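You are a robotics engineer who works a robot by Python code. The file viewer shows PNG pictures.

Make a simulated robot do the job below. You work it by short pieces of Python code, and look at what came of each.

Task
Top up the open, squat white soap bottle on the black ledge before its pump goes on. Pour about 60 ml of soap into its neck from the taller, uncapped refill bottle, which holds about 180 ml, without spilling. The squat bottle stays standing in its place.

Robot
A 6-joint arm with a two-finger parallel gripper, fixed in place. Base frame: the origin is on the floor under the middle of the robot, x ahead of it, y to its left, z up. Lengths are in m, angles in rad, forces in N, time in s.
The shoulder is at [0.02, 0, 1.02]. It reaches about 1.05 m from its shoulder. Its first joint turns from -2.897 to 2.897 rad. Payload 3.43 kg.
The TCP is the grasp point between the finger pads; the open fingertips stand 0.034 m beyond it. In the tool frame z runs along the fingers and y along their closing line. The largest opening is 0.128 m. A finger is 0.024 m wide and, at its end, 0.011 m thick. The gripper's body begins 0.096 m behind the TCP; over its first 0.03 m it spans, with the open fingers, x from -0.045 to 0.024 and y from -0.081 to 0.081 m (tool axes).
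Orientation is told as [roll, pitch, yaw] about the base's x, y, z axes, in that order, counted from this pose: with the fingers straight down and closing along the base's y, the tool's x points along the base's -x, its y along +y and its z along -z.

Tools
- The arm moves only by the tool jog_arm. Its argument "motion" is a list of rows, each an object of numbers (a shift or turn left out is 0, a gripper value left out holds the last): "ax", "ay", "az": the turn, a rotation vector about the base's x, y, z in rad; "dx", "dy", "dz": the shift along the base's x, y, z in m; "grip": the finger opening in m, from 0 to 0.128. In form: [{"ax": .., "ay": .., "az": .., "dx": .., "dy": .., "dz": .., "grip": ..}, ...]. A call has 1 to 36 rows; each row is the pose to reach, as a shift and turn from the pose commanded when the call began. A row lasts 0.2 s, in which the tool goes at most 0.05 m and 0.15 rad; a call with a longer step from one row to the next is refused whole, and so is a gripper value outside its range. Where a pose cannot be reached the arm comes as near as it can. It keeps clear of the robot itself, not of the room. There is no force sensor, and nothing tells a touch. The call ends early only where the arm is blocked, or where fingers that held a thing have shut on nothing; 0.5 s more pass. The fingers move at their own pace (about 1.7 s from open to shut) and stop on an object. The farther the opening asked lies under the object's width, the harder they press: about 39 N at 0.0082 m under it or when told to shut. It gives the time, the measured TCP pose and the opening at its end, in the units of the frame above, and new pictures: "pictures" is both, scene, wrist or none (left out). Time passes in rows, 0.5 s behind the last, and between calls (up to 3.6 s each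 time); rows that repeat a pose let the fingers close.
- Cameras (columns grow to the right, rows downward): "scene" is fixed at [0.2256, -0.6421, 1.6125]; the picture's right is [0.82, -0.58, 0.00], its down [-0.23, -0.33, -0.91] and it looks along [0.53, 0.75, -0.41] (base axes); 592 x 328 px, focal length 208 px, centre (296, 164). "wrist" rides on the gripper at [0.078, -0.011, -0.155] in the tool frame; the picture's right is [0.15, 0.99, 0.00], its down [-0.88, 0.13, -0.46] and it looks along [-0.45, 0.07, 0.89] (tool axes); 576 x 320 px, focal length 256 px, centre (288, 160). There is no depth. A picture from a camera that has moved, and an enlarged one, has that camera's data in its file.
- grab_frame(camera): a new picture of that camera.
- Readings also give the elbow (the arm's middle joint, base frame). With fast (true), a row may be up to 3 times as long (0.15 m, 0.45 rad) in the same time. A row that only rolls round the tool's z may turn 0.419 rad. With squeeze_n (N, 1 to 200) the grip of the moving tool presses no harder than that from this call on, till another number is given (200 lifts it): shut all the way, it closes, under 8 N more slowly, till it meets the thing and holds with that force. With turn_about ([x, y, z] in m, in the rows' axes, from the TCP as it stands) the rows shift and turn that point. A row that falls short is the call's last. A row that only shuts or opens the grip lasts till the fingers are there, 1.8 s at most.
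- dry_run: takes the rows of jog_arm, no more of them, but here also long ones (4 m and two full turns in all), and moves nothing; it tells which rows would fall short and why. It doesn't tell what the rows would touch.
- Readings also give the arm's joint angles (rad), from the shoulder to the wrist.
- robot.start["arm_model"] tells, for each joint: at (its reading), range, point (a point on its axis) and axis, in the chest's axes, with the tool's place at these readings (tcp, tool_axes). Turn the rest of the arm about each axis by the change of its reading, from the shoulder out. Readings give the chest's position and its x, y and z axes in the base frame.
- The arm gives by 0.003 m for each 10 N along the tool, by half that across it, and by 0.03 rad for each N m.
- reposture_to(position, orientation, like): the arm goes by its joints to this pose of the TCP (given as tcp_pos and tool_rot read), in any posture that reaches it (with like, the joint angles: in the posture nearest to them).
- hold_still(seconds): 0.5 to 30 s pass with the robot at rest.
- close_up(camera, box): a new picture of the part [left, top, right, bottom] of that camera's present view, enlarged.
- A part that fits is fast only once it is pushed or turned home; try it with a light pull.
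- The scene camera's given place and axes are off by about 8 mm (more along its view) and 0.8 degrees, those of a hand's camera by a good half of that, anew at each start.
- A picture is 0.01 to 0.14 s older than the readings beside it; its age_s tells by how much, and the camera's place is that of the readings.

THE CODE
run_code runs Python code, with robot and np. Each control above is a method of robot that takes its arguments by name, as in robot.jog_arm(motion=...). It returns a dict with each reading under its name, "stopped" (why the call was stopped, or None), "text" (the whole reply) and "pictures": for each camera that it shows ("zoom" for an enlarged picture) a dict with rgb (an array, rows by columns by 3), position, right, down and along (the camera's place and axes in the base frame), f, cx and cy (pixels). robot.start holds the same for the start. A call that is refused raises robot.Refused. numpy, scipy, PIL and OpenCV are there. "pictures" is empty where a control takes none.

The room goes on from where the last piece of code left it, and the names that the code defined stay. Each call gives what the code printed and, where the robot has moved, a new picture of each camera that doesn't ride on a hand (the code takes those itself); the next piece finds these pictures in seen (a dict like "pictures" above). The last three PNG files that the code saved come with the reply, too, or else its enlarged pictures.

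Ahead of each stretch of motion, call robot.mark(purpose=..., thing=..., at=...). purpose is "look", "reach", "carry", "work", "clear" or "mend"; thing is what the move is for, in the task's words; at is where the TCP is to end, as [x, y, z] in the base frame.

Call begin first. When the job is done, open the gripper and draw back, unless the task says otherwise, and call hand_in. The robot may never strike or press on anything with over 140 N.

Request:
begin()

```text
The code runs in /workdir/runs/start0.
time: 0.0
tcp_pos: [0.3714, 0.0692, 1.2794]
tool_rot: [0.002, 0.0, 0.002]
finger_gap: 0.1281
joint angles: [-0.195, -0.173, 0.0, 1.559, 0.002, 1.754, 0.195]
elbow: [-0.0111, -0.0041, 1.4197]
chest position: [0.0007, -0.0008, 1.0191]
chest axes: [[1.0, 0.0, -0.0002], [0.0, 1.0, 0.0], [0.0002, 0.0, 1.0]]
at 0 s; pictures: scene
```

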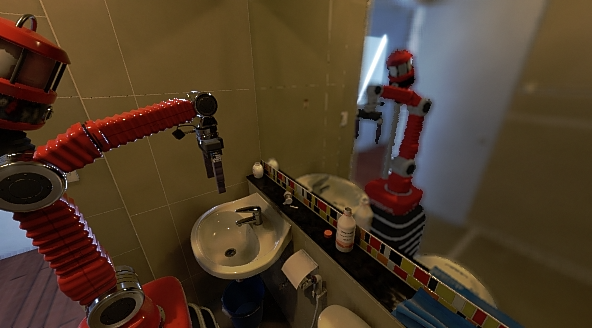

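```python
from PIL import Image
import json
def save(p,name,s=1):
    im=Image.fromarray(p['rgb'].astype(np.uint8))
    if s!=1: im=im.resize((im.width*s,im.height*s),Image.LANCZOS)
    im.save(name)
st=robot.start
print({k:v for k,v in st.items() if k!='pictures'})
for k,p in st['pictures'].items(): print(k,{a:b for a,b in p.items() if a!='rgb'})
w=robot.grab_frame(camera='wrist')['pictures']['wrist']
print({a:b for a,b in w.items() if a!='rgb'})
save(w,'w.png',2)
z1=robot.close_up(camera='scene',box=[230,140,330,220])['pictures']['zoom']
z2=robot.close_up(camera='scene',box=[300,190,400,270])['pictures']['zoom']
print({a:b for a,b in z1.items() if a!='rgb'}, z1['rgb'].shape)
save(z1,'z1.png',2);save(z2,'z2.png',2)
```

```text
{'stopped': None, 'text': 'time: 0.0\ntcp_pos: [0.3714, 0.0692, 1.2794]\ntool_rot: [0.002, 0.0, 0.002]\nfinger_gap: 0.1281\njoint angles: [-0.195, -0.173, 0.0, 1.559, 0.002, 1.754, 0.195]\nelbow: [-0.0111, -0.0041, 1.4197]\nchest position: [0.0007, -0.0008, 1.0191]\nchest axes: [[1.0, 0.0, -0.0002], [0.0, 1.0, 0.0], [0.0002, 0.0, 1.0]]', 'time': 0.0, 'tcp_pos': [0.3714, 0.0692, 1.2794], 'tool_rot': [0.002, 0.0, 0.002], 'finger_gap': 0.1281, 'joint angles': [-0.195, -0.173, 0.0, 1.559, 0.002, 1.754, 0.195], 'elbow': [-0.0111, -0.0041, 1.4197], 'chest position': [0.0007, -0.0008, 1.0191], 'chest axes': [[1.0, 0.0, -0.0002], [0.0, 1.0, 0.0], [0.0002, 0.0, 1.0]], 'arm_model': {'at': [-0.19565, -0.17226, 0.0, 1.55806, 0.00105, 1.7544, 0.19478], 'range': [[-2.86234, 2.86234], [-1.46608, 2.05949], [0.0, 0.0], [0.03491, 2.56563], [-2.86234, 2.86234], [-2.00713, 2.00713], [-3.00197, 3.00197]], 'point': [[0.0199, 0.0, -0.1735], [0.0198, 0.0, 0.0015], [-0.0003, -0.004, 0.1192], [-0.0085, -0.0056, 0.4008], [0.1082, 0.0175, 0.4639], [0.3715, 0.0697, 0.5141],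 [0.3716, 0.0697, 0.4441]], 'axis': [[0.0002, 0.0, -1.0], [-0.1944, 0.9809, 0.0], [0.0, 0.0, 0.0], [-0.1944, 0.9809, 0.0], [0.9642, 0.191, 0.184], [-0.1945, 0.9809, 0.0011], [0.0012, 0.0013, -1.0]], 'slides': [False, False, False, False, False, False, False], 'tcp': [0.3718, 0.07, 0.2631], 'tool_axes': [[-1.0, -0.0011, -0.0012], [-0.0011, 1.0, 0.0013], [0.0012, 0.0013, -1.0]]}}
scene {'position': array([ 0.2256, -0.6421,  1.6125]), 'right': array([ 0.8178, -0.5754,  0.    ]), 'down': array([-0.2331, -0.3313, -0.9143]), 'along': array([ 0.5261,  0.7477, -0.4051]), 'f': 207.7, 'cx': 296.0, 'cy': 164.0, 'age_s': 0.036}
wrist {'position': array([0.2963, 0.0565, 1.4351]), 'right': array([-1.478e-01,  9.891e-01,  9.000e-04]), 'down': array([0.8795, 0.131 , 0.4575]), 'along': array([ 0.4524,  0.0685, -0.8891]), 'f': 255.9, 'cx': 288.0, 'cy': 160.0, 'age_s': 0.03}
{'position': array([0.2963, 0.0565, 1.4351]), 'right': array([-1.478e-01,  9.891e-01,  9.000e-04]), 'down': array([0.8795, 0.131 , 0.4575]), 'along': array([ 0.4524,  0.0685, -0.8891]), 'f': 255.9, 'cx': 288.0, 'cy': 160.0, 'age_s': 0.03}
{'position': array([ 0.2256, -0.6421,  1.6125]), 'right': array([ 0.8178, -0.5754,  0.    ]), 'down': array([-0.2331, -0.3313, -0.9143]), 'along': array([ 0.5261,  0.7477, -0.4051]), 'f': 851.7, 'cx': 361.6, 'cy': 98.4, 'age_s': 0.036} (328, 592, 3)
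at 0 s; pictures: w.png, z1.png, z2.png
```

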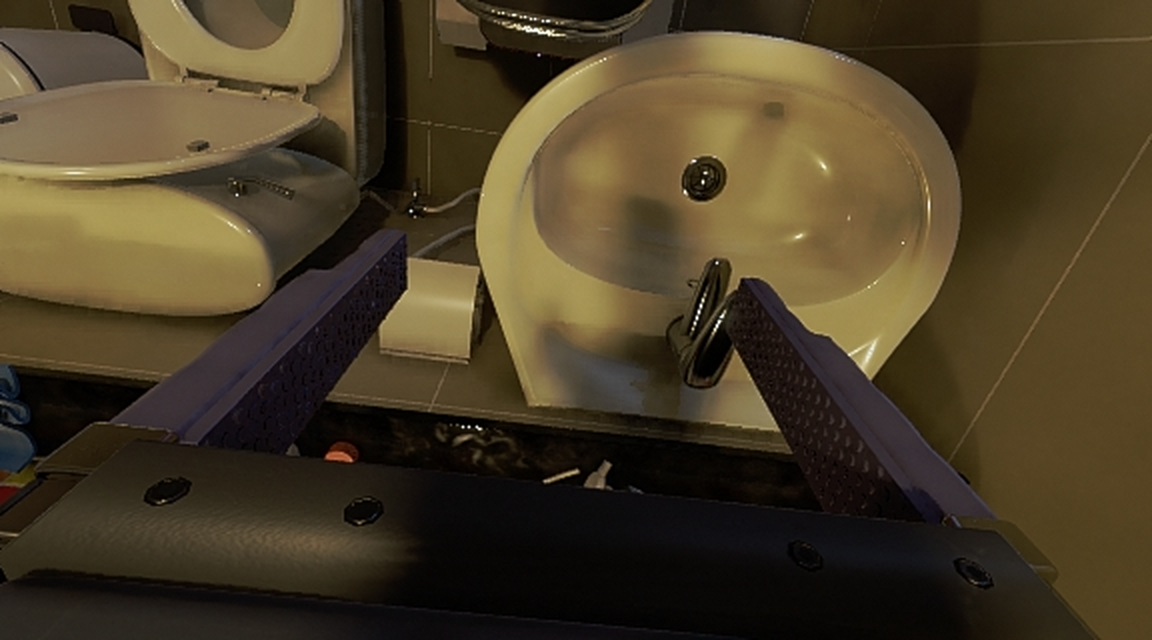

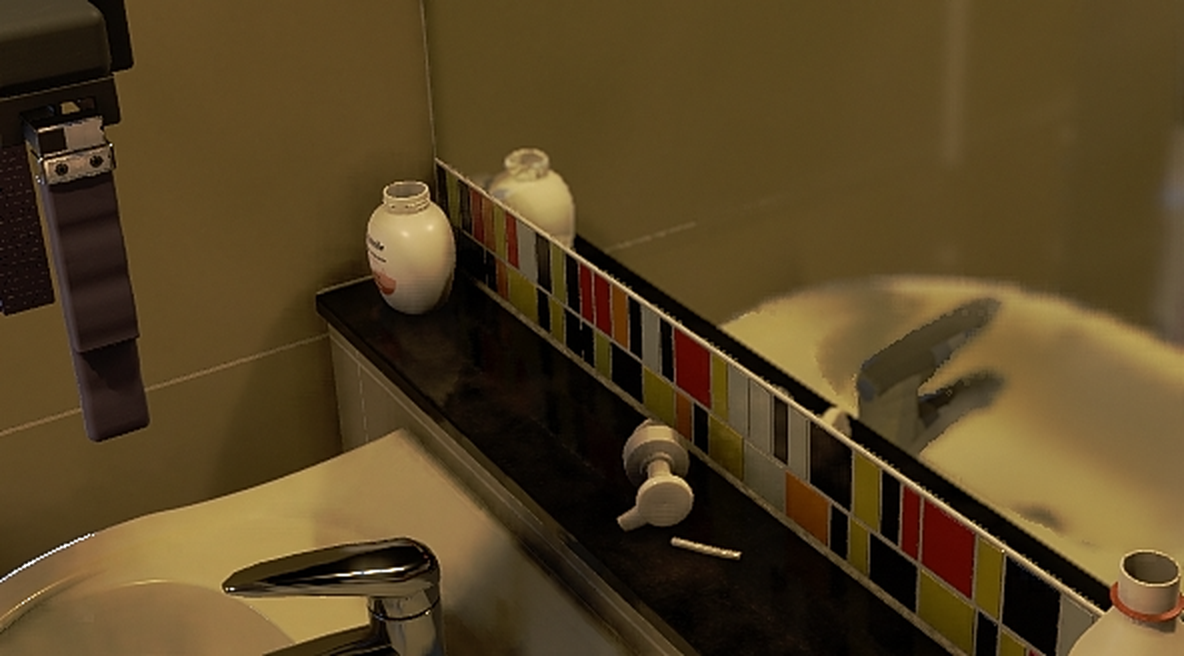

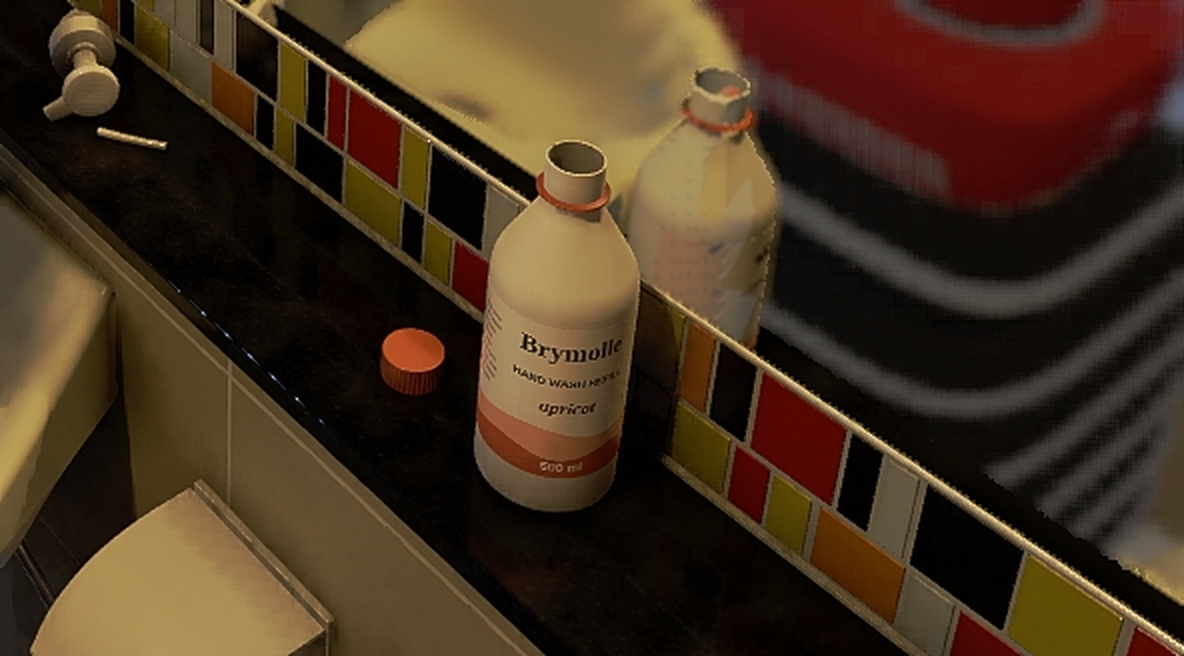

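```python
def zoom(cam,box):
    return robot.close_up(camera=cam,box=box)['pictures']['zoom']
def ray(p,u,v):
    d=np.array(p['along'])+np.array(p['right'])*(u-p['cx'])/p['f']+np.array(p['down'])*(v-p['cy'])/p['f']
    return np.array(p['position'],float),d/np.linalg.norm(d)
def proj(p,X):
    d=np.array(X)-p['position']; z=d@p['along']
    return np.stack([p['cx']+p['f']*(d@p['right'])/z,p['cy']+p['f']*(d@p['down'])/z],-1)
def tri(rs):
    A=np.zeros((3,3));b=np.zeros(3)
    for o,d in rs:
        M=np.eye(3)-np.outer(d,d);A+=M;b+=M@o
    X=np.linalg.solve(A,b)
    return X,[np.linalg.norm(np.cross(X-o,d)) for o,d in rs]
def onz(p,u,v,z):
    o,d=ray(p,u,v);return o+d*(z-o[2])/d[2]
w0=w
zs=zoom('scene',[238,155,278,183]); zr=zoom('scene',[315,202,375,257]); zw=zoom('wrist',[140,190,340,260])
for p in (zs,zr,zw): print(p['f'],p['cx'],p['cy'],p['rgb'].shape)
save(zs,'a.png',2);save(zr,'b.png',2);save(zw,'c.png',2)
```

```text
2433.5 741.1 105.4 (328, 592, 3)
1238.9 3.8 -226.6 (328, 592, 3)
736.9 426.2 -27.2 (320, 576, 3)
at 0 s; pictures: a.png, b.png, c.png
```

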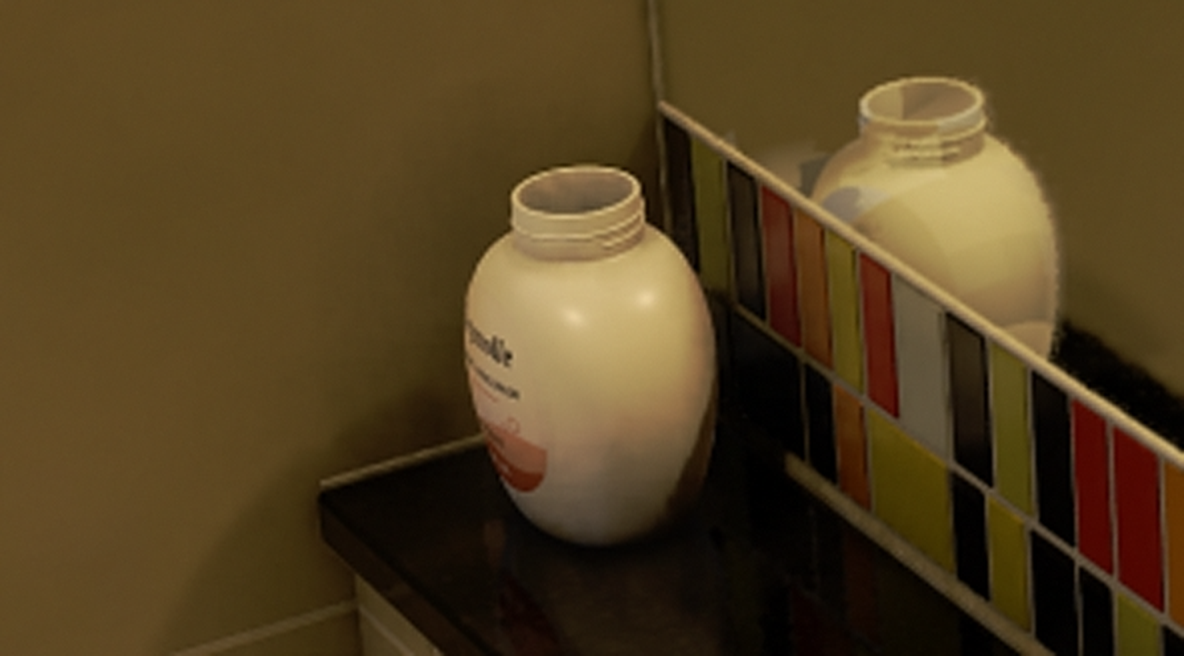

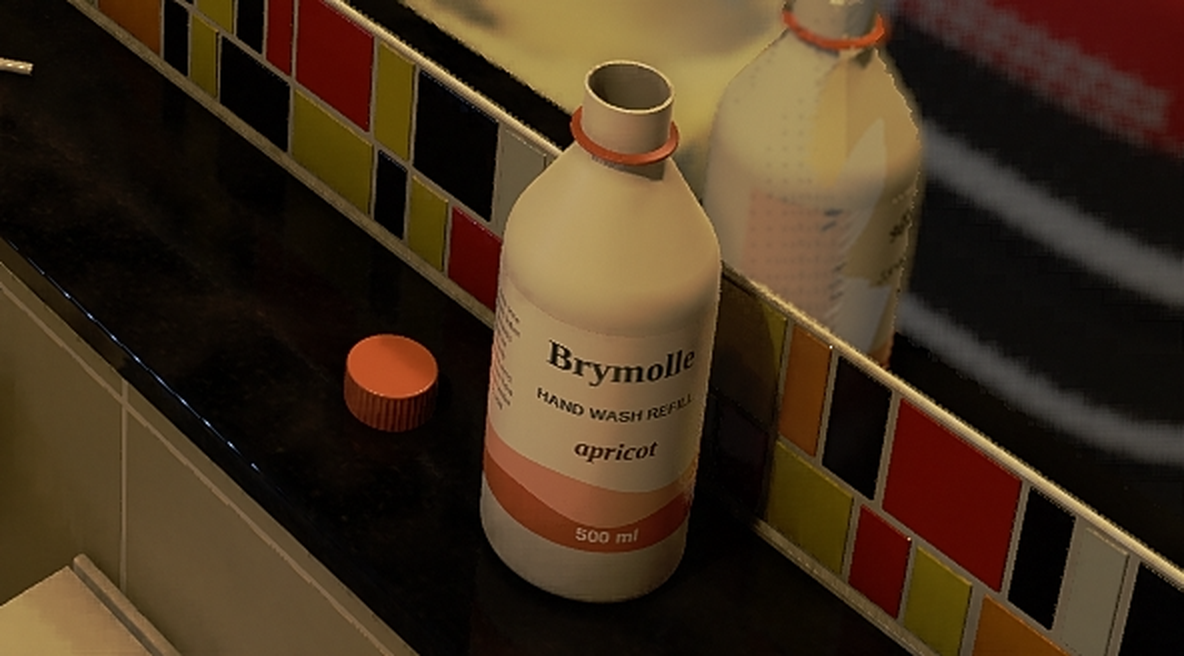

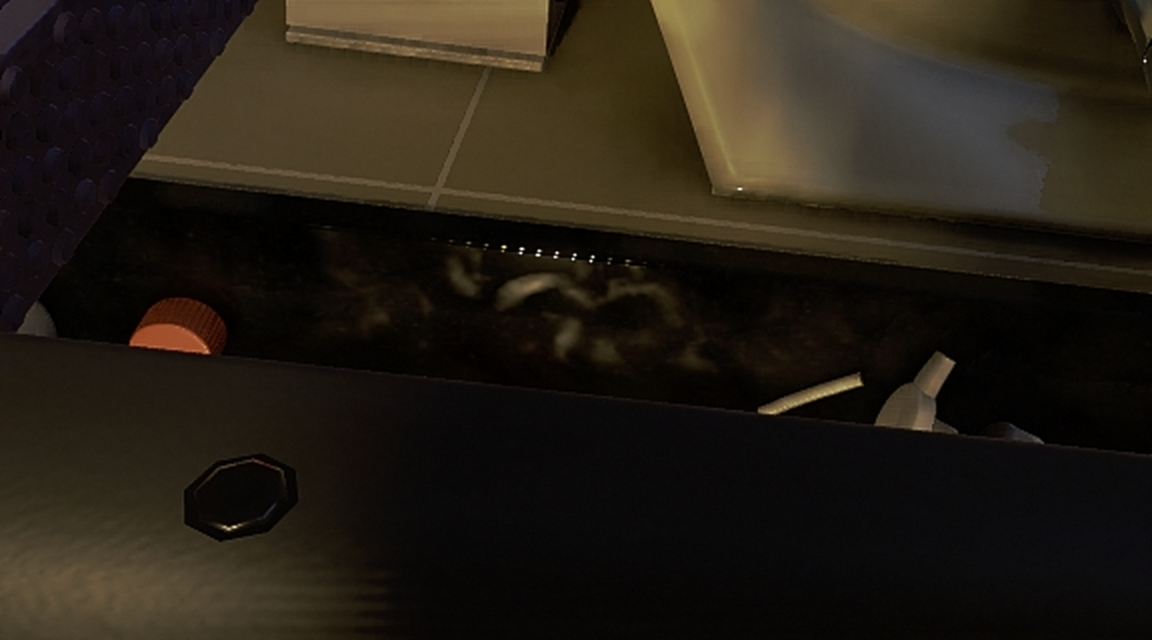

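```python
def R2(p,u,v): return ray(p,u/2,v/2)
for n,a,b in [('stick',R2(z1,672,541),R2(zw,862,379)),('stick2',R2(z1,740,556),R2(zw,759,411)),('nozzle',R2(z1,620,524),R2(zw,946,356)),('tile',R2(zr,124,398),R2(zw,437,190)),('cap',R2(zr,392,364),R2(zw,170,352)),('holder',R2(zr,80,556),R2(zw,542,70)),('basin',R2(z2,110,290),R2(zw,714,194))]:
    print(n,tri([a,b]))
for z in (0.94,0.96,0.98,1.0):
    print(z)
    print(' wall',onz(zr,760/2,528/2,z),onz(zr,210/2,112/2,z),onz(zs,790/2,470/2,z))
    print(' corner',onz(zs,322/2,492/2,z),onz(zs,480/2,441/2,z))
    print(' refill front', onz(zr,592/2,602/2,z), 'squat front',onz(zs,603/2,546/2,z))
```

```text
stick (array([0.72869962, 0.12557502, 0.96797786]), [np.float64(0.005268175707522142), np.float64(0.005268175707522307)])
stick2 (array([0.75314313, 0.08532315, 0.96895183]), [np.float64(0.004329026451902033), np.float64(0.0043290264519020415)])
nozzle (array([0.70916798, 0.15752438, 0.97048903]), [np.float64(0.005058558764564367), np.float64(0.005058558764564525)])
tile (array([ 0.69188929, -0.0611836 ,  0.92652802]), [np.float64(0.003521367363838641), np.float64(0.0035213673638386403)])
cap (array([ 0.74236311, -0.15153531,  0.98412081]), [np.float64(0.003497012739417949), np.float64(0.003497012739417809)])
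holder (array([ 0.69181047, -0.03588694,  0.82424185]), [np.float64(0.004201810927787106), np.float64(0.004201810927787067)])
basin (array([0.68995281, 0.05457226, 0.90656787]), [np.float64(0.005041071636403244), np.float64(0.005041071636403285)])
0.94
 wall [ 0.82355651 -0.25482894  0.94      ] [0.81708524 0.04296978 0.94      ] [0.81449295 0.56108613 0.94      ]
 corner [0.69214474 0.62928323 0.94      ] [0.74560017 0.63364022 0.94      ]
 refill front [ 0.75017576 -0.24349077  0.94      ] squat front [0.74615581 0.54871727 0.94      ]
0.96
 wall [ 0.80577341 -0.26634629  0.96      ] [0.7994946  0.02259595 0.96      ] [0.79697941 0.52530364 0.96      ]
 corner [0.67826981 0.59147258 0.96      ] [0.73013548 0.59569999 0.96      ]
 refill front [ 0.73457499 -0.25534532  0.96      ] squat front [0.7306746  0.51330263 0.96      ]
0.98
 wall [ 0.78799032 -0.27786365  0.98      ] [0.78190396 0.00222213 0.98      ] [0.77946586 0.48952115 0.98      ]
 corner [0.66439487 0.55366193 0.98      ] [0.71467079 0.55775976 0.98      ]
 refill front [ 0.71897422 -0.26719987  0.98      ] squat front [0.71519338 0.47788799 0.98      ]
1.0
 wall [ 0.77020723 -0.289381    1.        ] [ 0.76431333 -0.01815169  1.        ] [0.76195232 0.45373867 1.        ]
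 corner [0.65051993 0.51585127 1.        ] [0.6992061  0.51981953 1.        ]
 refill front [ 0.70337346 -0.27905442  1.        ] squat front [0.69971217 0.44247335 1.        ]
at 0 s; pictures: none, as the robot has not moved
```

```python
zt=zoom('scene',[328,204,366,226]); zb=zoom('scene',[323,230,369,256])
save(zt,'a.png',2);save(zb,'b.png',2)
zk=zoom('scene',[180,170,310,290]); save(zk,'c.png',2)
```

```text
at 0 s; pictures: a.png, b.png, c.png
```

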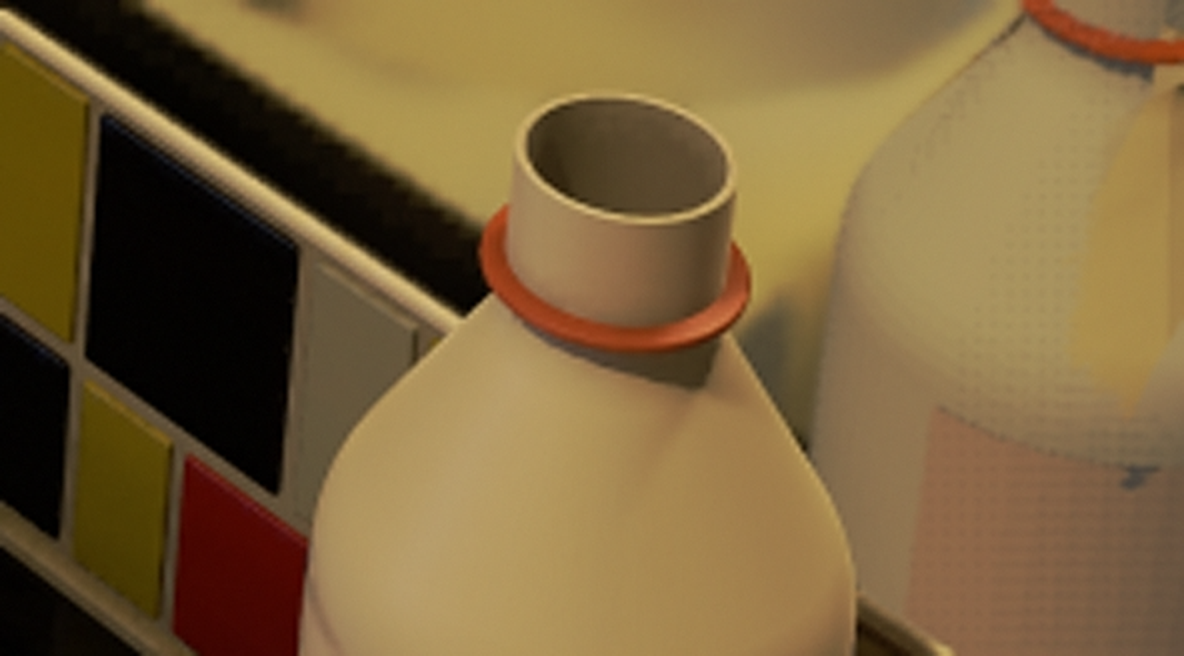

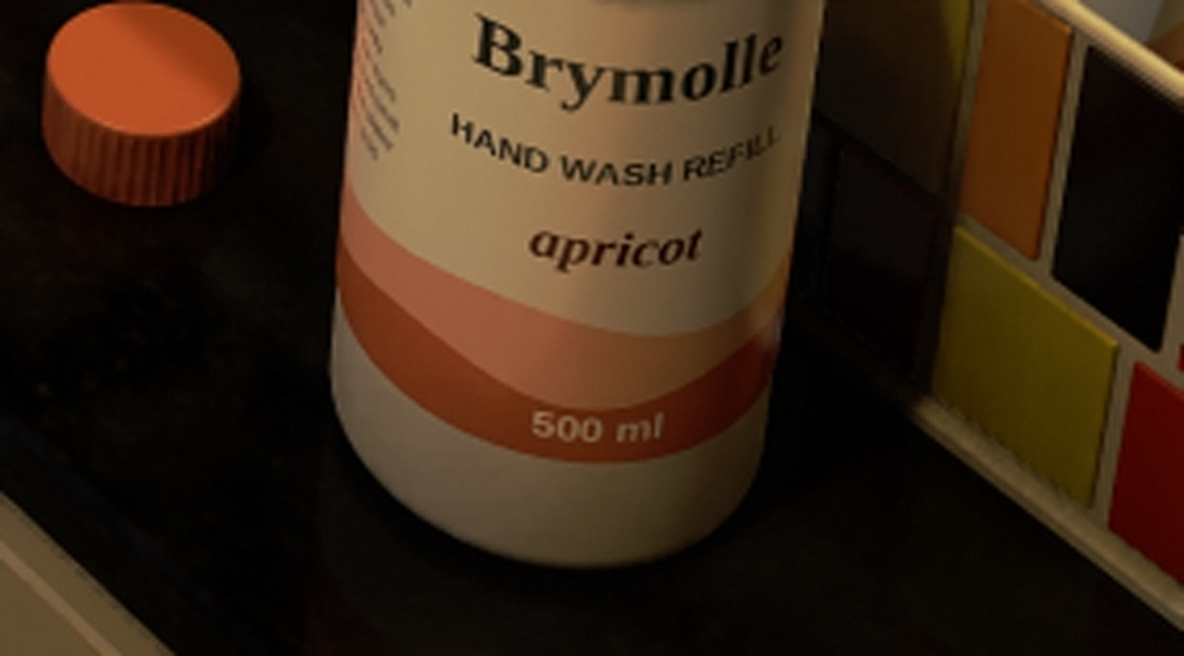

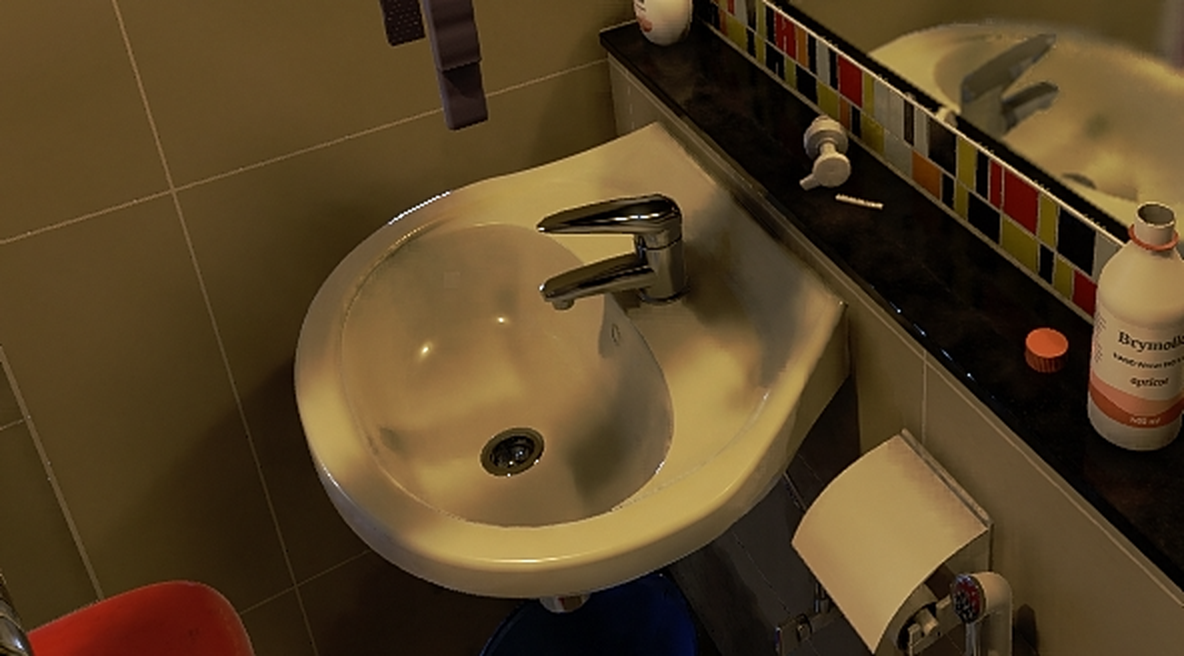

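```python
from scipy.optimize import least_squares, brentq
from scipy.spatial.transform import Rotation as Rot
import cv2
ZL=0.965
def rz(p,u,v,c,z):
    o,d=R2(p,u,v); z=np.atleast_1d(z); X=o+np.outer((z-o[2])/d[2],d); return np.hypot(X[:,0]-c[0],X[:,1]-c[1])
def sdist(p,u,v,c):
    o,d=R2(p,u,v); n=np.array([-d[1],d[0]]);n/=np.linalg.norm(n); return abs((np.array(c[:2])-o[:2])@n)
side=[(zb,357,10),(zb,346,150),(zb,337,260),(zb,331,360),(zb,825,10),(zb,803,170),(zb,783,300),(zb,765,420),(zt,299,650),(zt,855,640)]
bot=[(zb,400,499),(zb,480,547),(zb,590,570),(zb,680,550),(zb,730,513)]
rim=[(zt,515,150),(zt,540,108),(zt,605,92),(zt,680,108),(zt,737,170),(zt,710,212),(zt,645,225),(zt,570,207),(zt,528,178)]
def f(x):
    c=x[:2];R,H,rn=x[2:5]
    return np.r_[[sdist(*s,c)-R for s in side],[rz(*s,c,ZL+0.003)[0]-(R-0.002) for s in bot],[rz(*s,c,ZL+H)[0]-rn for s in rim]]
s=least_squares(f,[0.755,-0.24,0.034,0.17,0.013]);print(s.x,np.round(s.fun*1000,1))
cR=s.x[:2]
sil=[(zt,492,295),(zt,460,325),(zt,420,362),(zt,380,400),(zt,350,435),(zt,328,472),(zt,314,515),(zt,305,580),(zt,299,650)]
sir=[(zt,731,335),(zt,760,382),(zt,790,430),(zt,820,480),(zt,842,525),(zt,854,570),(zt,857,610)]
zz=np.arange(0.10,0.18,0.004)
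print(np.c_[zz*1000,np.min([rz(*q,cR,ZL+zz) for q in sil],0)*1000,np.min([rz(*q,cR,ZL+zz) for q in sir],0)*1000].round(1))
print('inner',[rz(zt,u,v,cR,ZL+s.x[3]) for u,v in [(526,148),(728,172),(610,98),(645,216)]])
ring=[(zt,480,255),(zt,751,285),(zt,620,350),(zt,520,313),(zt,710,338)]
s2=least_squares(lambda x:[rz(*q,cR,ZL+x[0])[0]-x[1] for q in ring],[0.15,0.016]);print('ring',s2.x)
# squat
rimS=[(zs,511,196),(zs,540,172),(zs,585,165),(zs,625,172),(zs,641,188),(zs,615,209),(zs,570,217),(zs,530,211)]
botS=[(zs,550,533),(zs,603,546),(zs,650,535)]
def g(x):
    return np.r_[[rz(*s,x[:2],ZL+x[2])[0]-x[3] for s in rimS],[rz(*s,x[:2],ZL+0.003)[0]-x[4] for s in botS],0.3*(x[4]-0.025)]
s3=least_squares(g,[0.735,0.53,0.11,0.019,0.025]);print(s3.x,np.round(s3.fun*1000,1))
print([sdist(zs,u,v,s3.x) for u,v in [(465,330),(717,360)]])
print('tap',tri([R2(zk,540,228),R2(w0,741,290)]),tri([R2(zk,660,200),R2(w0,703,378)]),'drain',tri([R2(zk,512,451),R2(w0,704,178)]))
am=st['arm_model'];C0=np.array(st['chest position'])
def fk(q,full=False):
    Rm=np.eye(3);t=np.zeros(3);pts=[]
    for i in range(7):
        a=np.array(am['axis'][i]);p=np.array(am['point'][i]);pts.append(Rm@p+t+C0)
        if np.linalg.norm(a)==0: continue
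        r=Rot.from_rotvec(a/np.linalg.norm(a)*(q[i]-am['at'][i])).as_matrix()
        t=t+Rm@(p-r@p);Rm=Rm@r
    P=Rm@np.array(am['tcp'])+t+C0;Rt=Rm@np.array(am['tool_axes']).T
    return (P,Rt,pts) if full else (P,Rt)
idx=[0,1,3,4,5,6];rng=np.array(am['range'])
def ik(P,Rt,q0,lim=True):
    def mk(x):
        q=np.zeros(7);q[idx]=x;return q
    def e(x):
        p,r=fk(mk(x));return np.r_[p-P,0.3*Rot.from_matrix(r@Rt.T).as_rotvec()]
    x0=np.array(q0,float)[idx]
    s=least_squares(e,np.clip(x0,rng[idx,0]+1e-3,rng[idx,1]-1e-3),bounds=(rng[idx,0],rng[idx,1])) if lim else least_squares(e,x0)
    return mk(s.x),np.linalg.norm(s.fun)
print(fk(am['at']))
```

```text
[ 0.74852969 -0.23535409  0.03418623  0.1836478   0.01367081] [ 0.2 -0.2 -0.6 -1.2  0.2  0.4  0.3  0.3  0.2 -0.3 -0.7 -0.5  0.3  0.6
  1.1  0.9  0.5  0.3 -0.3 -1.3 -1.  -0.2  0.4  0.9]
[[100.   34.3  44.5]
 [104.   34.7  41.4]
 [108.   34.7  38.7]
 [112.   34.5  36.4]
 [116.   35.   34.8]
 [120.   34.3  33.8]
 [124.   33.6  33.2]
 [128.   32.1  31.9]
 [132.   30.   29.7]
 [136.   28.   27.6]
 [140.   25.4  25. ]
 [144.   23.5  22.8]
 [148.   20.6  20.1]
 [152.   18.6  18.1]
 [156.   16.   15.3]
 [160.   15.2  14.1]
 [164.   16.1  15. ]
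 [168.   18.7  17.6]
 [172.   22.4  21.3]
 [176.   26.6  25.6]]
inner [array([0.01315169]), array([0.01124397]), array([0.01267636]), array([0.01160606])]
ring [0.12280326 0.05374808]
[0.73295876 0.51588473 0.1046336  0.0177951  0.01860159] [ 0.4  0.4  0.2 -0.7 -0.4 -0.1  0.3 -0.2 -1.3  0.2  0.5 -1.9]
[np.float64(0.03401068692225558), np.float64(0.03490624448474608)]
tap (array([0.4783696 , 0.25473919, 0.95611745]), [np.float64(0.002514278186517436), np.float64(0.0025142781865173324)]) (array([0.59745771, 0.24962057, 0.9420023 ]), [np.float64(0.002101197035897079), np.float64(0.0021011970358971563)]) drain (array([0.41847821, 0.25707428, 0.70625594]), [np.float64(0.0008034040783838104), np.float64(0.0008034040783839203)])
(array([0.3725, 0.0692, 1.2822]), array([[-1.    , -0.0011,  0.0012],
       [-0.0011,  1.    ,  0.0013],
       [-0.0012,  0.0013, -1.    ]]))
at 0 s; pictures: none, as the robot has not moved
```

```python
prof=np.array([[0.003,0.031],[0.006,0.0328],[0.120,0.0328],[0.124,0.032],[0.128,0.0305],[0.132,0.0283],[0.159,0.0122],[0.1837,0.0122]])
def vol(th,prof=prof,head=0):
    z=np.linspace(prof[0,0],prof[-1,0],2000);r=np.interp(z,prof[:,0],prof[:,1])
    t=np.radians(th)
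    lev=-prof[-1,1]+((prof[-1,0]-z)*np.cos(t)+head)/np.sin(t)
    a=2*np.arccos(np.clip(-lev/r,-1,1));return np.sum(r*r/2*(a-np.sin(a)))*(z[1]-z[0])*1e6
print([(t,round(vol(t))) for t in (1,60,70,75,80,82,83,84,85,86,87,88,89,90,91,92)])
def Rtool(yaw=0,pitch=0,tilt=0):
    B=np.array([[0,0,1],[0,-1,0],[1,0,0]],float).T # cols: x=+Z,y=-Y,z=+X
    return (Rot.from_euler('z',yaw,degrees=True)*Rot.from_euler('x',-tilt,degrees=True)*Rot.from_euler('y',pitch,degrees=True)).as_matrix()@B
np.set_printoptions(precision=4,suppress=True,linewidth=160)
for seed in ([0.4,0.5,0,1.7,0,-0.8,3.1],[0.4,0.5,0,1.7,3.1,0.8,0]):
  for P,a in [([0.749,-0.235,1.06],(0,0,0)),([0.749,-0.235,1.06],(-17,0,0)),([0.70,0.1,1.12],(0,0,0)),([0.733,0.40,1.10],(0,0,0)),([0.733,0.43,1.09],(0,0,60)),([0.733,0.43,1.09],(0,0,92))]:
    q,e=ik(np.array(P),Rtool(*a),seed,False);print(P,a,q,round(e,4))
zg=zoom('scene',[150,80,250,200]); save(zg,'a.png',2)
zg2=zoom('scene',[340,70,420,150]); save(zg2,'b.png',2)
```

```text
[(1, 479), (60, 459), (70, 418), (75, 373), (80, 297), (82, 262), (83, 244), (84, 226), (85, 208), (86, 190), (87, 173), (88, 155), (89, 138), (90, 121), (91, 105), (92, 90)]
[0.749, -0.235, 1.06] (0, 0, 0) [ 0.4557  0.5465  0.      1.8909 -0.5717 -0.9504  3.4996] 0.0
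[0.749, -0.235, 1.06] (-17, 0, 0) [ 0.3178  0.515   0.      1.9483 -0.0273 -0.8927  3.1588] 0.0
[0.7, 0.1, 1.12] (0, 0, 0) [-0.2314  0.2678  0.      2.1493  0.3046 -0.8695  2.9417] 0.0
[0.733, 0.4, 1.1] (0, 0, 0) [-0.7153  0.641   0.      1.5937  0.9537 -0.934   2.4443] 0.0
[0.733, 0.43, 1.09] (0, 0, 60) [-0.7511  0.6981  0.      1.5195  0.9975 -0.9479  1.3599] 0.0
[0.733, 0.43, 1.09] (0, 0, 92) [-0.7511  0.6981  0.      1.5196  0.9974 -0.9479  0.8014] 0.0
[0.749, -0.235, 1.06] (0, 0, 0) [0.456  0.5465 0.     1.891  2.5697 0.9506 0.358 ] 0.0
[0.749, -0.235, 1.06] (-17, 0, 0) [0.318  0.515  0.     1.9485 3.1142 0.8929 0.0172] 0.0
[0.7, 0.1, 1.12] (0, 0, 0) [-0.2312  0.2678  0.      2.1496  3.4461  0.8698 -0.1998] 0.0
[0.733, 0.4, 1.1] (0, 0, 0) [-0.7153  0.641   0.      1.5941  4.0953  0.9342 -0.6971] 0.0
[0.733, 0.43, 1.09] (0, 0, 60) [-0.7512  0.6981  0.      1.5199  4.1391  0.9481 -1.7815] 0.0
[0.733, 0.43, 1.09] (0, 0, 92) [-0.7511  0.698   0.      1.52    4.139   0.9481 -2.34  ] 0.0
at 0 s; pictures: a.png, b.png
```

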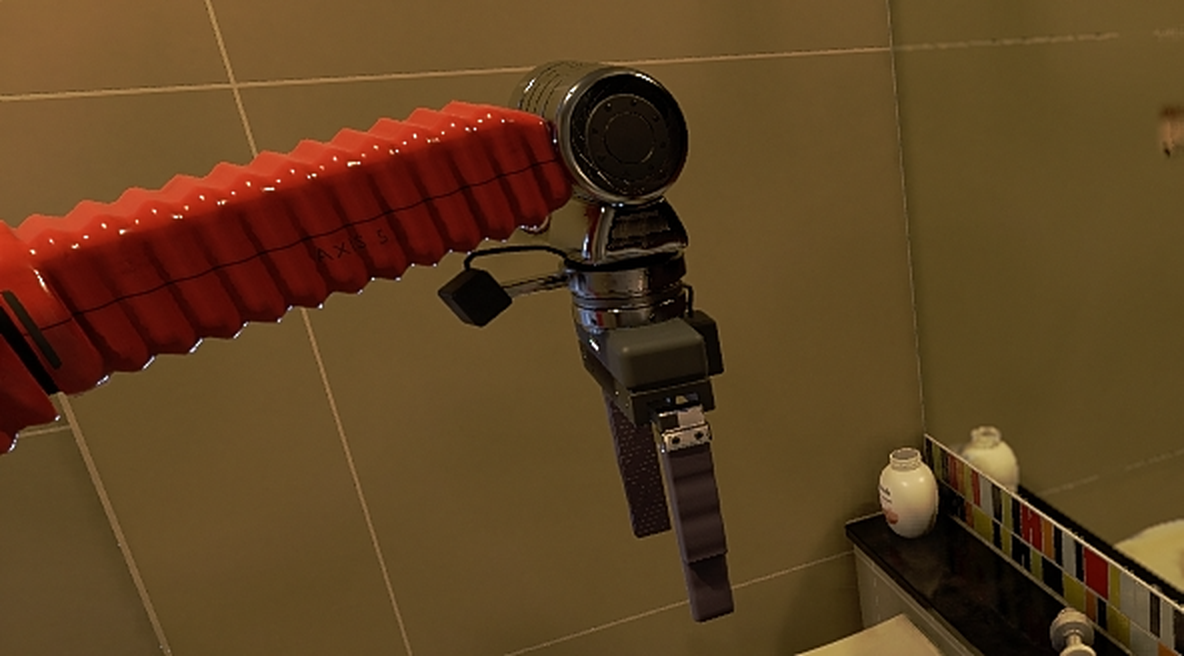

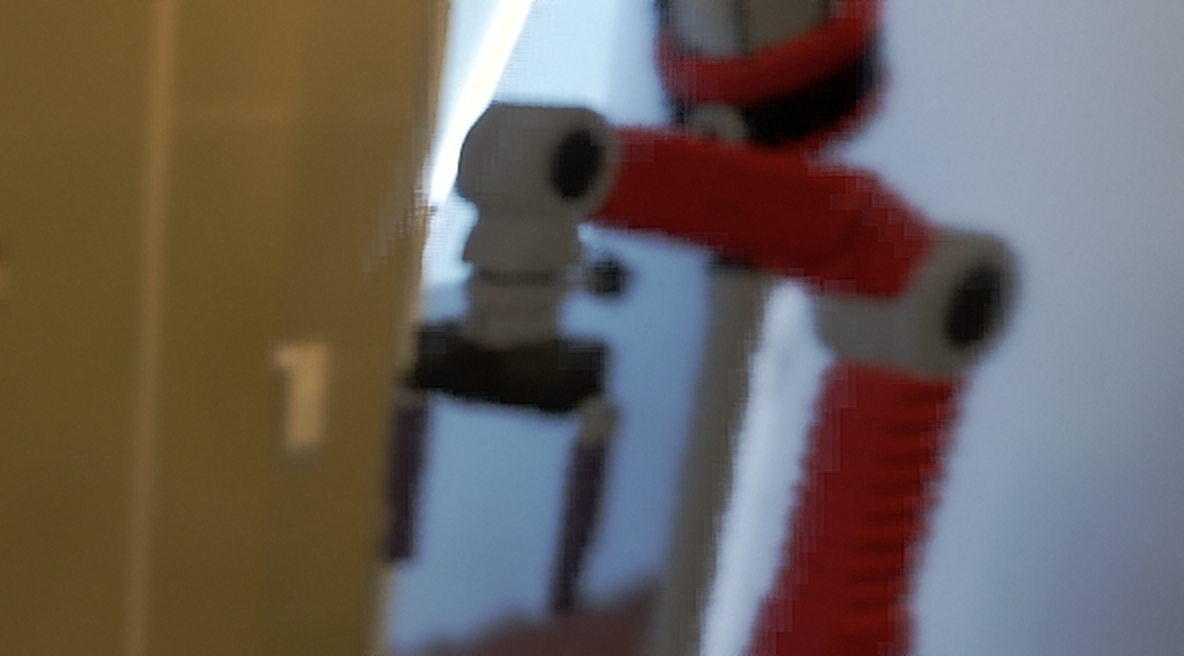

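```python
for yaw in (-25,-26,-27,-28,-30):
    g=Rtool(yaw)[:,2]
    print(yaw,ik(np.array([0.7485,-0.2354,1.068])-0.012*g,Rtool(yaw),[0.3,0.5,0,1.9,0.2,-0.9,2.9],False))
YAW=-27;Rg=Rtool(YAW);g=Rg[:,2]
Ppre=np.array([0.7485,-0.2354,1.09])-0.125*g
qpre,e=ik(Ppre,Rg,[0.3,0.5,0,1.9,0.2,-0.9,2.9]);print(Ppre,qpre,e)
q0=np.array(st['joint angles'])
for s_ in np.linspace(0,1,11):
    P,Rt=fk(q0+(qpre-q0)*s_);print(round(s_,1),P,P+0.034*Rt[:,2])
B0=np.diag([-1.,1,-1])
def rpy(Rt): return Rot.from_matrix(Rt@B0.T).as_euler('xyz')
def Rof(r): return Rot.from_euler('xyz',r).as_matrix()@B0
print(rpy(Rg), Rof(rpy(Rg))-Rg)
```

```text
-25 (array([ 0.2467,  0.484 ,  0.    ,  1.9759,  0.2421, -0.9035,  2.99  ]), np.float64(2.5286180389686602e-11))
-26 (array([ 0.2378,  0.4856,  0.    ,  1.9729,  0.2754, -0.9065,  2.9692]), np.float64(2.856419204649036e-11))
-27 (array([ 0.229 ,  0.4875,  0.    ,  1.9696,  0.3085, -0.9099,  2.9485]), np.float64(4.2946598544431375e-11))
-28 (array([ 0.2203,  0.4896,  0.    ,  1.9659,  0.3414, -0.9136,  2.928 ]), np.float64(8.231111425673138e-11))
-30 (array([ 0.203 ,  0.4944,  0.    ,  1.9573,  0.4063, -0.9222,  2.8874]), np.float64(4.942003889713299e-10))
[ 0.6371 -0.1787  1.09  ] [ 0.1609  0.2471  0.      2.2878  0.372  -0.9968  2.9329] 7.637720966765201e-10
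0.0 [0.3723 0.0692 1.2821] [0.3723 0.0692 1.2481]
0.1 [0.4395 0.0764 1.2413] [0.4447 0.0786 1.2078]
0.2 [0.5016 0.077  1.2055] [0.5119 0.0807 1.1734]
0.3 [0.5572 0.0694 1.175 ] [0.5727 0.0738 1.145 ]
0.4 [0.6049 0.0528 1.1495] [0.6251 0.0569 1.1225]
0.5 [0.6428 0.027  1.1289] [0.6673 0.0297 1.1054]
0.6 [ 0.6692 -0.0072  1.1127] [ 0.6971 -0.0069  1.0934]
0.7 [ 0.6825 -0.0479  1.1009] [ 0.7129 -0.051   1.086 ]
0.8 [ 0.6816 -0.0924  1.0931] [ 0.7132 -0.0996  1.083 ]
0.9 [ 0.6662 -0.1373  1.0895] [ 0.6978 -0.1487  1.0843]
1.0 [ 0.6371 -0.1787  1.09  ] [ 0.6674 -0.1941  1.09  ]
solution.py:74: UserWarning: Gimbal lock detected. Setting third angle to zero since it is not possible to uniquely determine all angles.
[-2.6704  1.5708  0.    ] [[-0. -0.  0.]
 [ 0. -0. -0.]
 [ 0. -0.  0.]]
at 0 s; pictures: none, as the robot has not moved
```

```python
import warnings; warnings.filterwarnings('ignore')
robot.mark(purpose='reach',thing='refill bottle',at=[0.738,-0.230,1.068])
r=robot.reposture_to(position=Ppre.tolist(),orientation=rpy(Rg).tolist(),like=qpre.tolist())
print(r['text'])
w1=robot.grab_frame(camera='wrist')['pictures']['wrist'];save(w1,'a.png',2)
print({a:b for a,b in w1.items() if a!='rgb'})
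```

```text
time: 6.3
tcp_pos: [0.6379, -0.1781, 1.0903]
tool_rot: [0.92, 1.568, -2.693]
finger_gap: 0.1281
joint angles: [0.162, 0.243, 0.0, 2.285, 0.374, -0.988, 2.929]
elbow: [0.1547, -0.0211, 1.3954]
chest position: [0.0008, -0.0008, 1.0191]
chest axes: [[1.0, 0.0, -0.0003], [0.0, 1.0, 0.0], [0.0003, 0.0, 1.0]]
{'position': array([ 0.5038, -0.0978,  1.1684]), 'right': array([-0.4482, -0.8818,  0.1474]), 'down': array([-0.4662,  0.0898, -0.8801]), 'along': array([ 0.7628, -0.4632, -0.4512]), 'f': 255.9, 'cx': 288.0, 'cy': 160.0, 'age_s': 0.05}
at 6 s; pictures: scene, a.png
```

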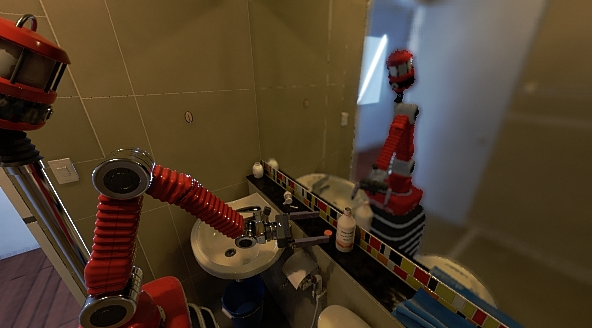

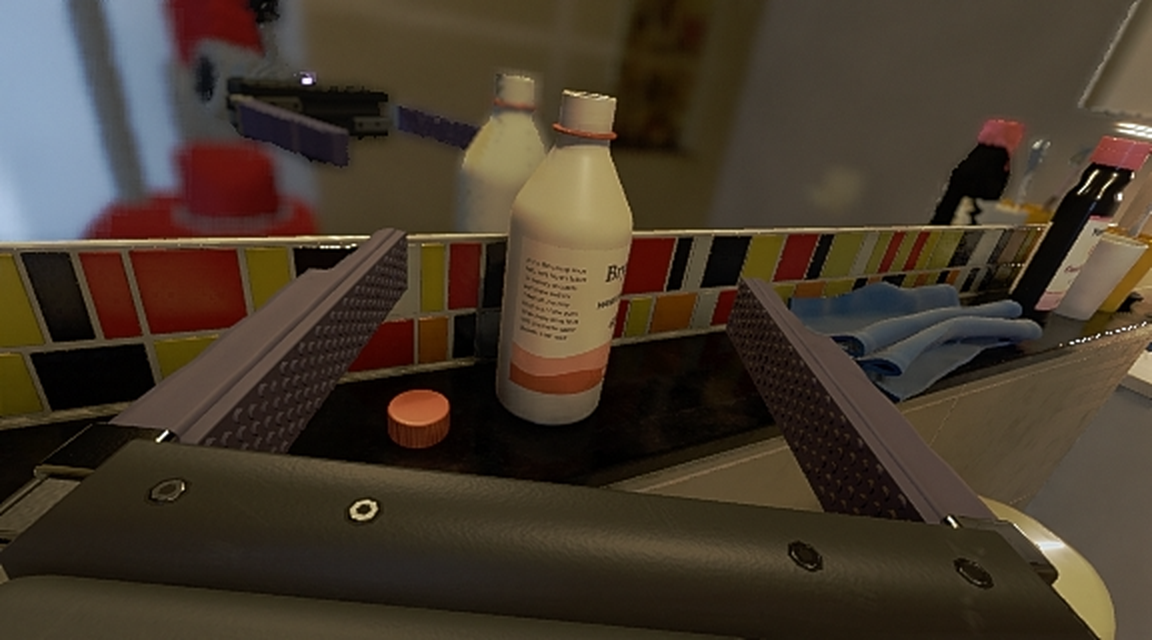

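```python
r1=r
w1a=zoom('wrist',[245,35,325,125]); w1b=zoom('wrist',[170,110,390,230]); 
save(w1a,'a.png',2);save(w1b,'b.png',2)
s1=zoom('scene',[270,200,360,256]);save(s1,'c.png',2)
print(proj(w1,[[cR[0],cR[1],ZL+0.1837],[cR[0],cR[1],ZL]])*2)
```

```text
[[593.18   104.6328]
 [548.5173 398.6272]]
at 6 s; pictures: a.png, b.png, c.png
```

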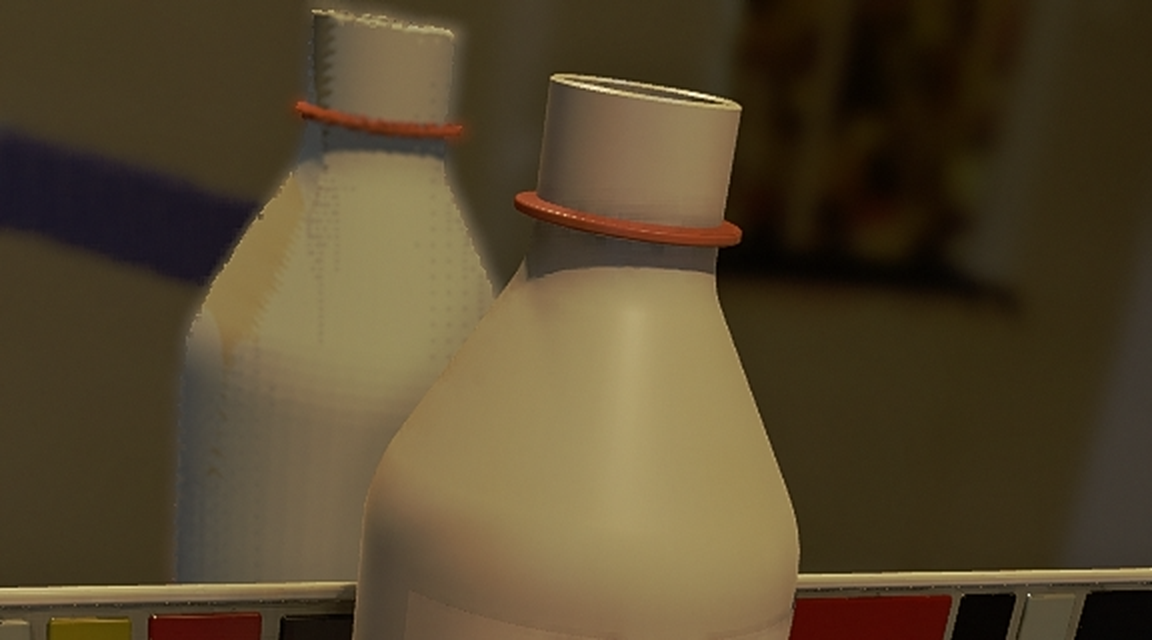

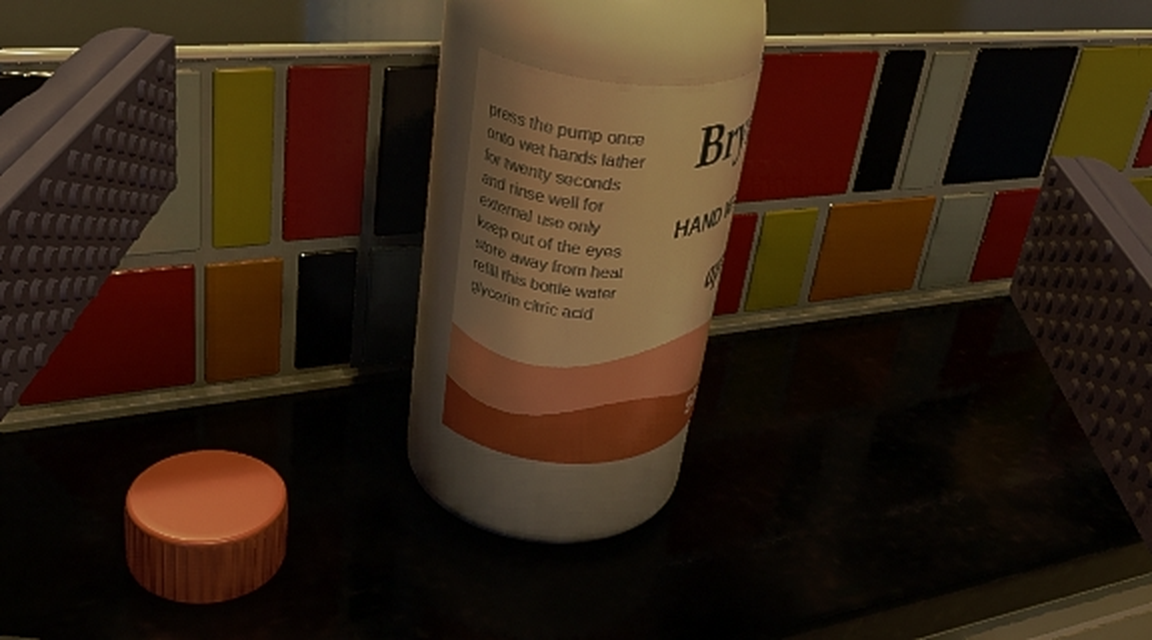

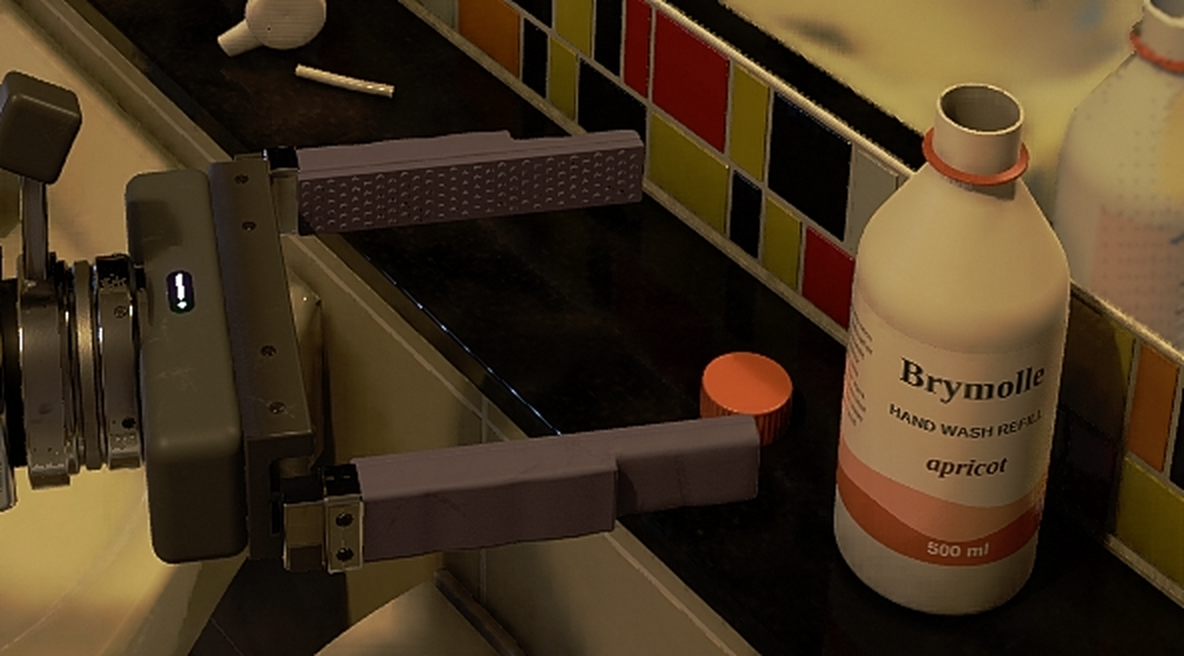

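```python
s2=zoom('scene',[355,225,415,275]);save(s2,'a.png',2)
w1c=zoom('wrist',[0,110,180,220]);save(w1c,'b.png',2)
s3=zoom('scene',[295,185,345,225]);save(s3,'c.png',2)
```

```text
at 6 s; pictures: a.png, b.png, c.png
```

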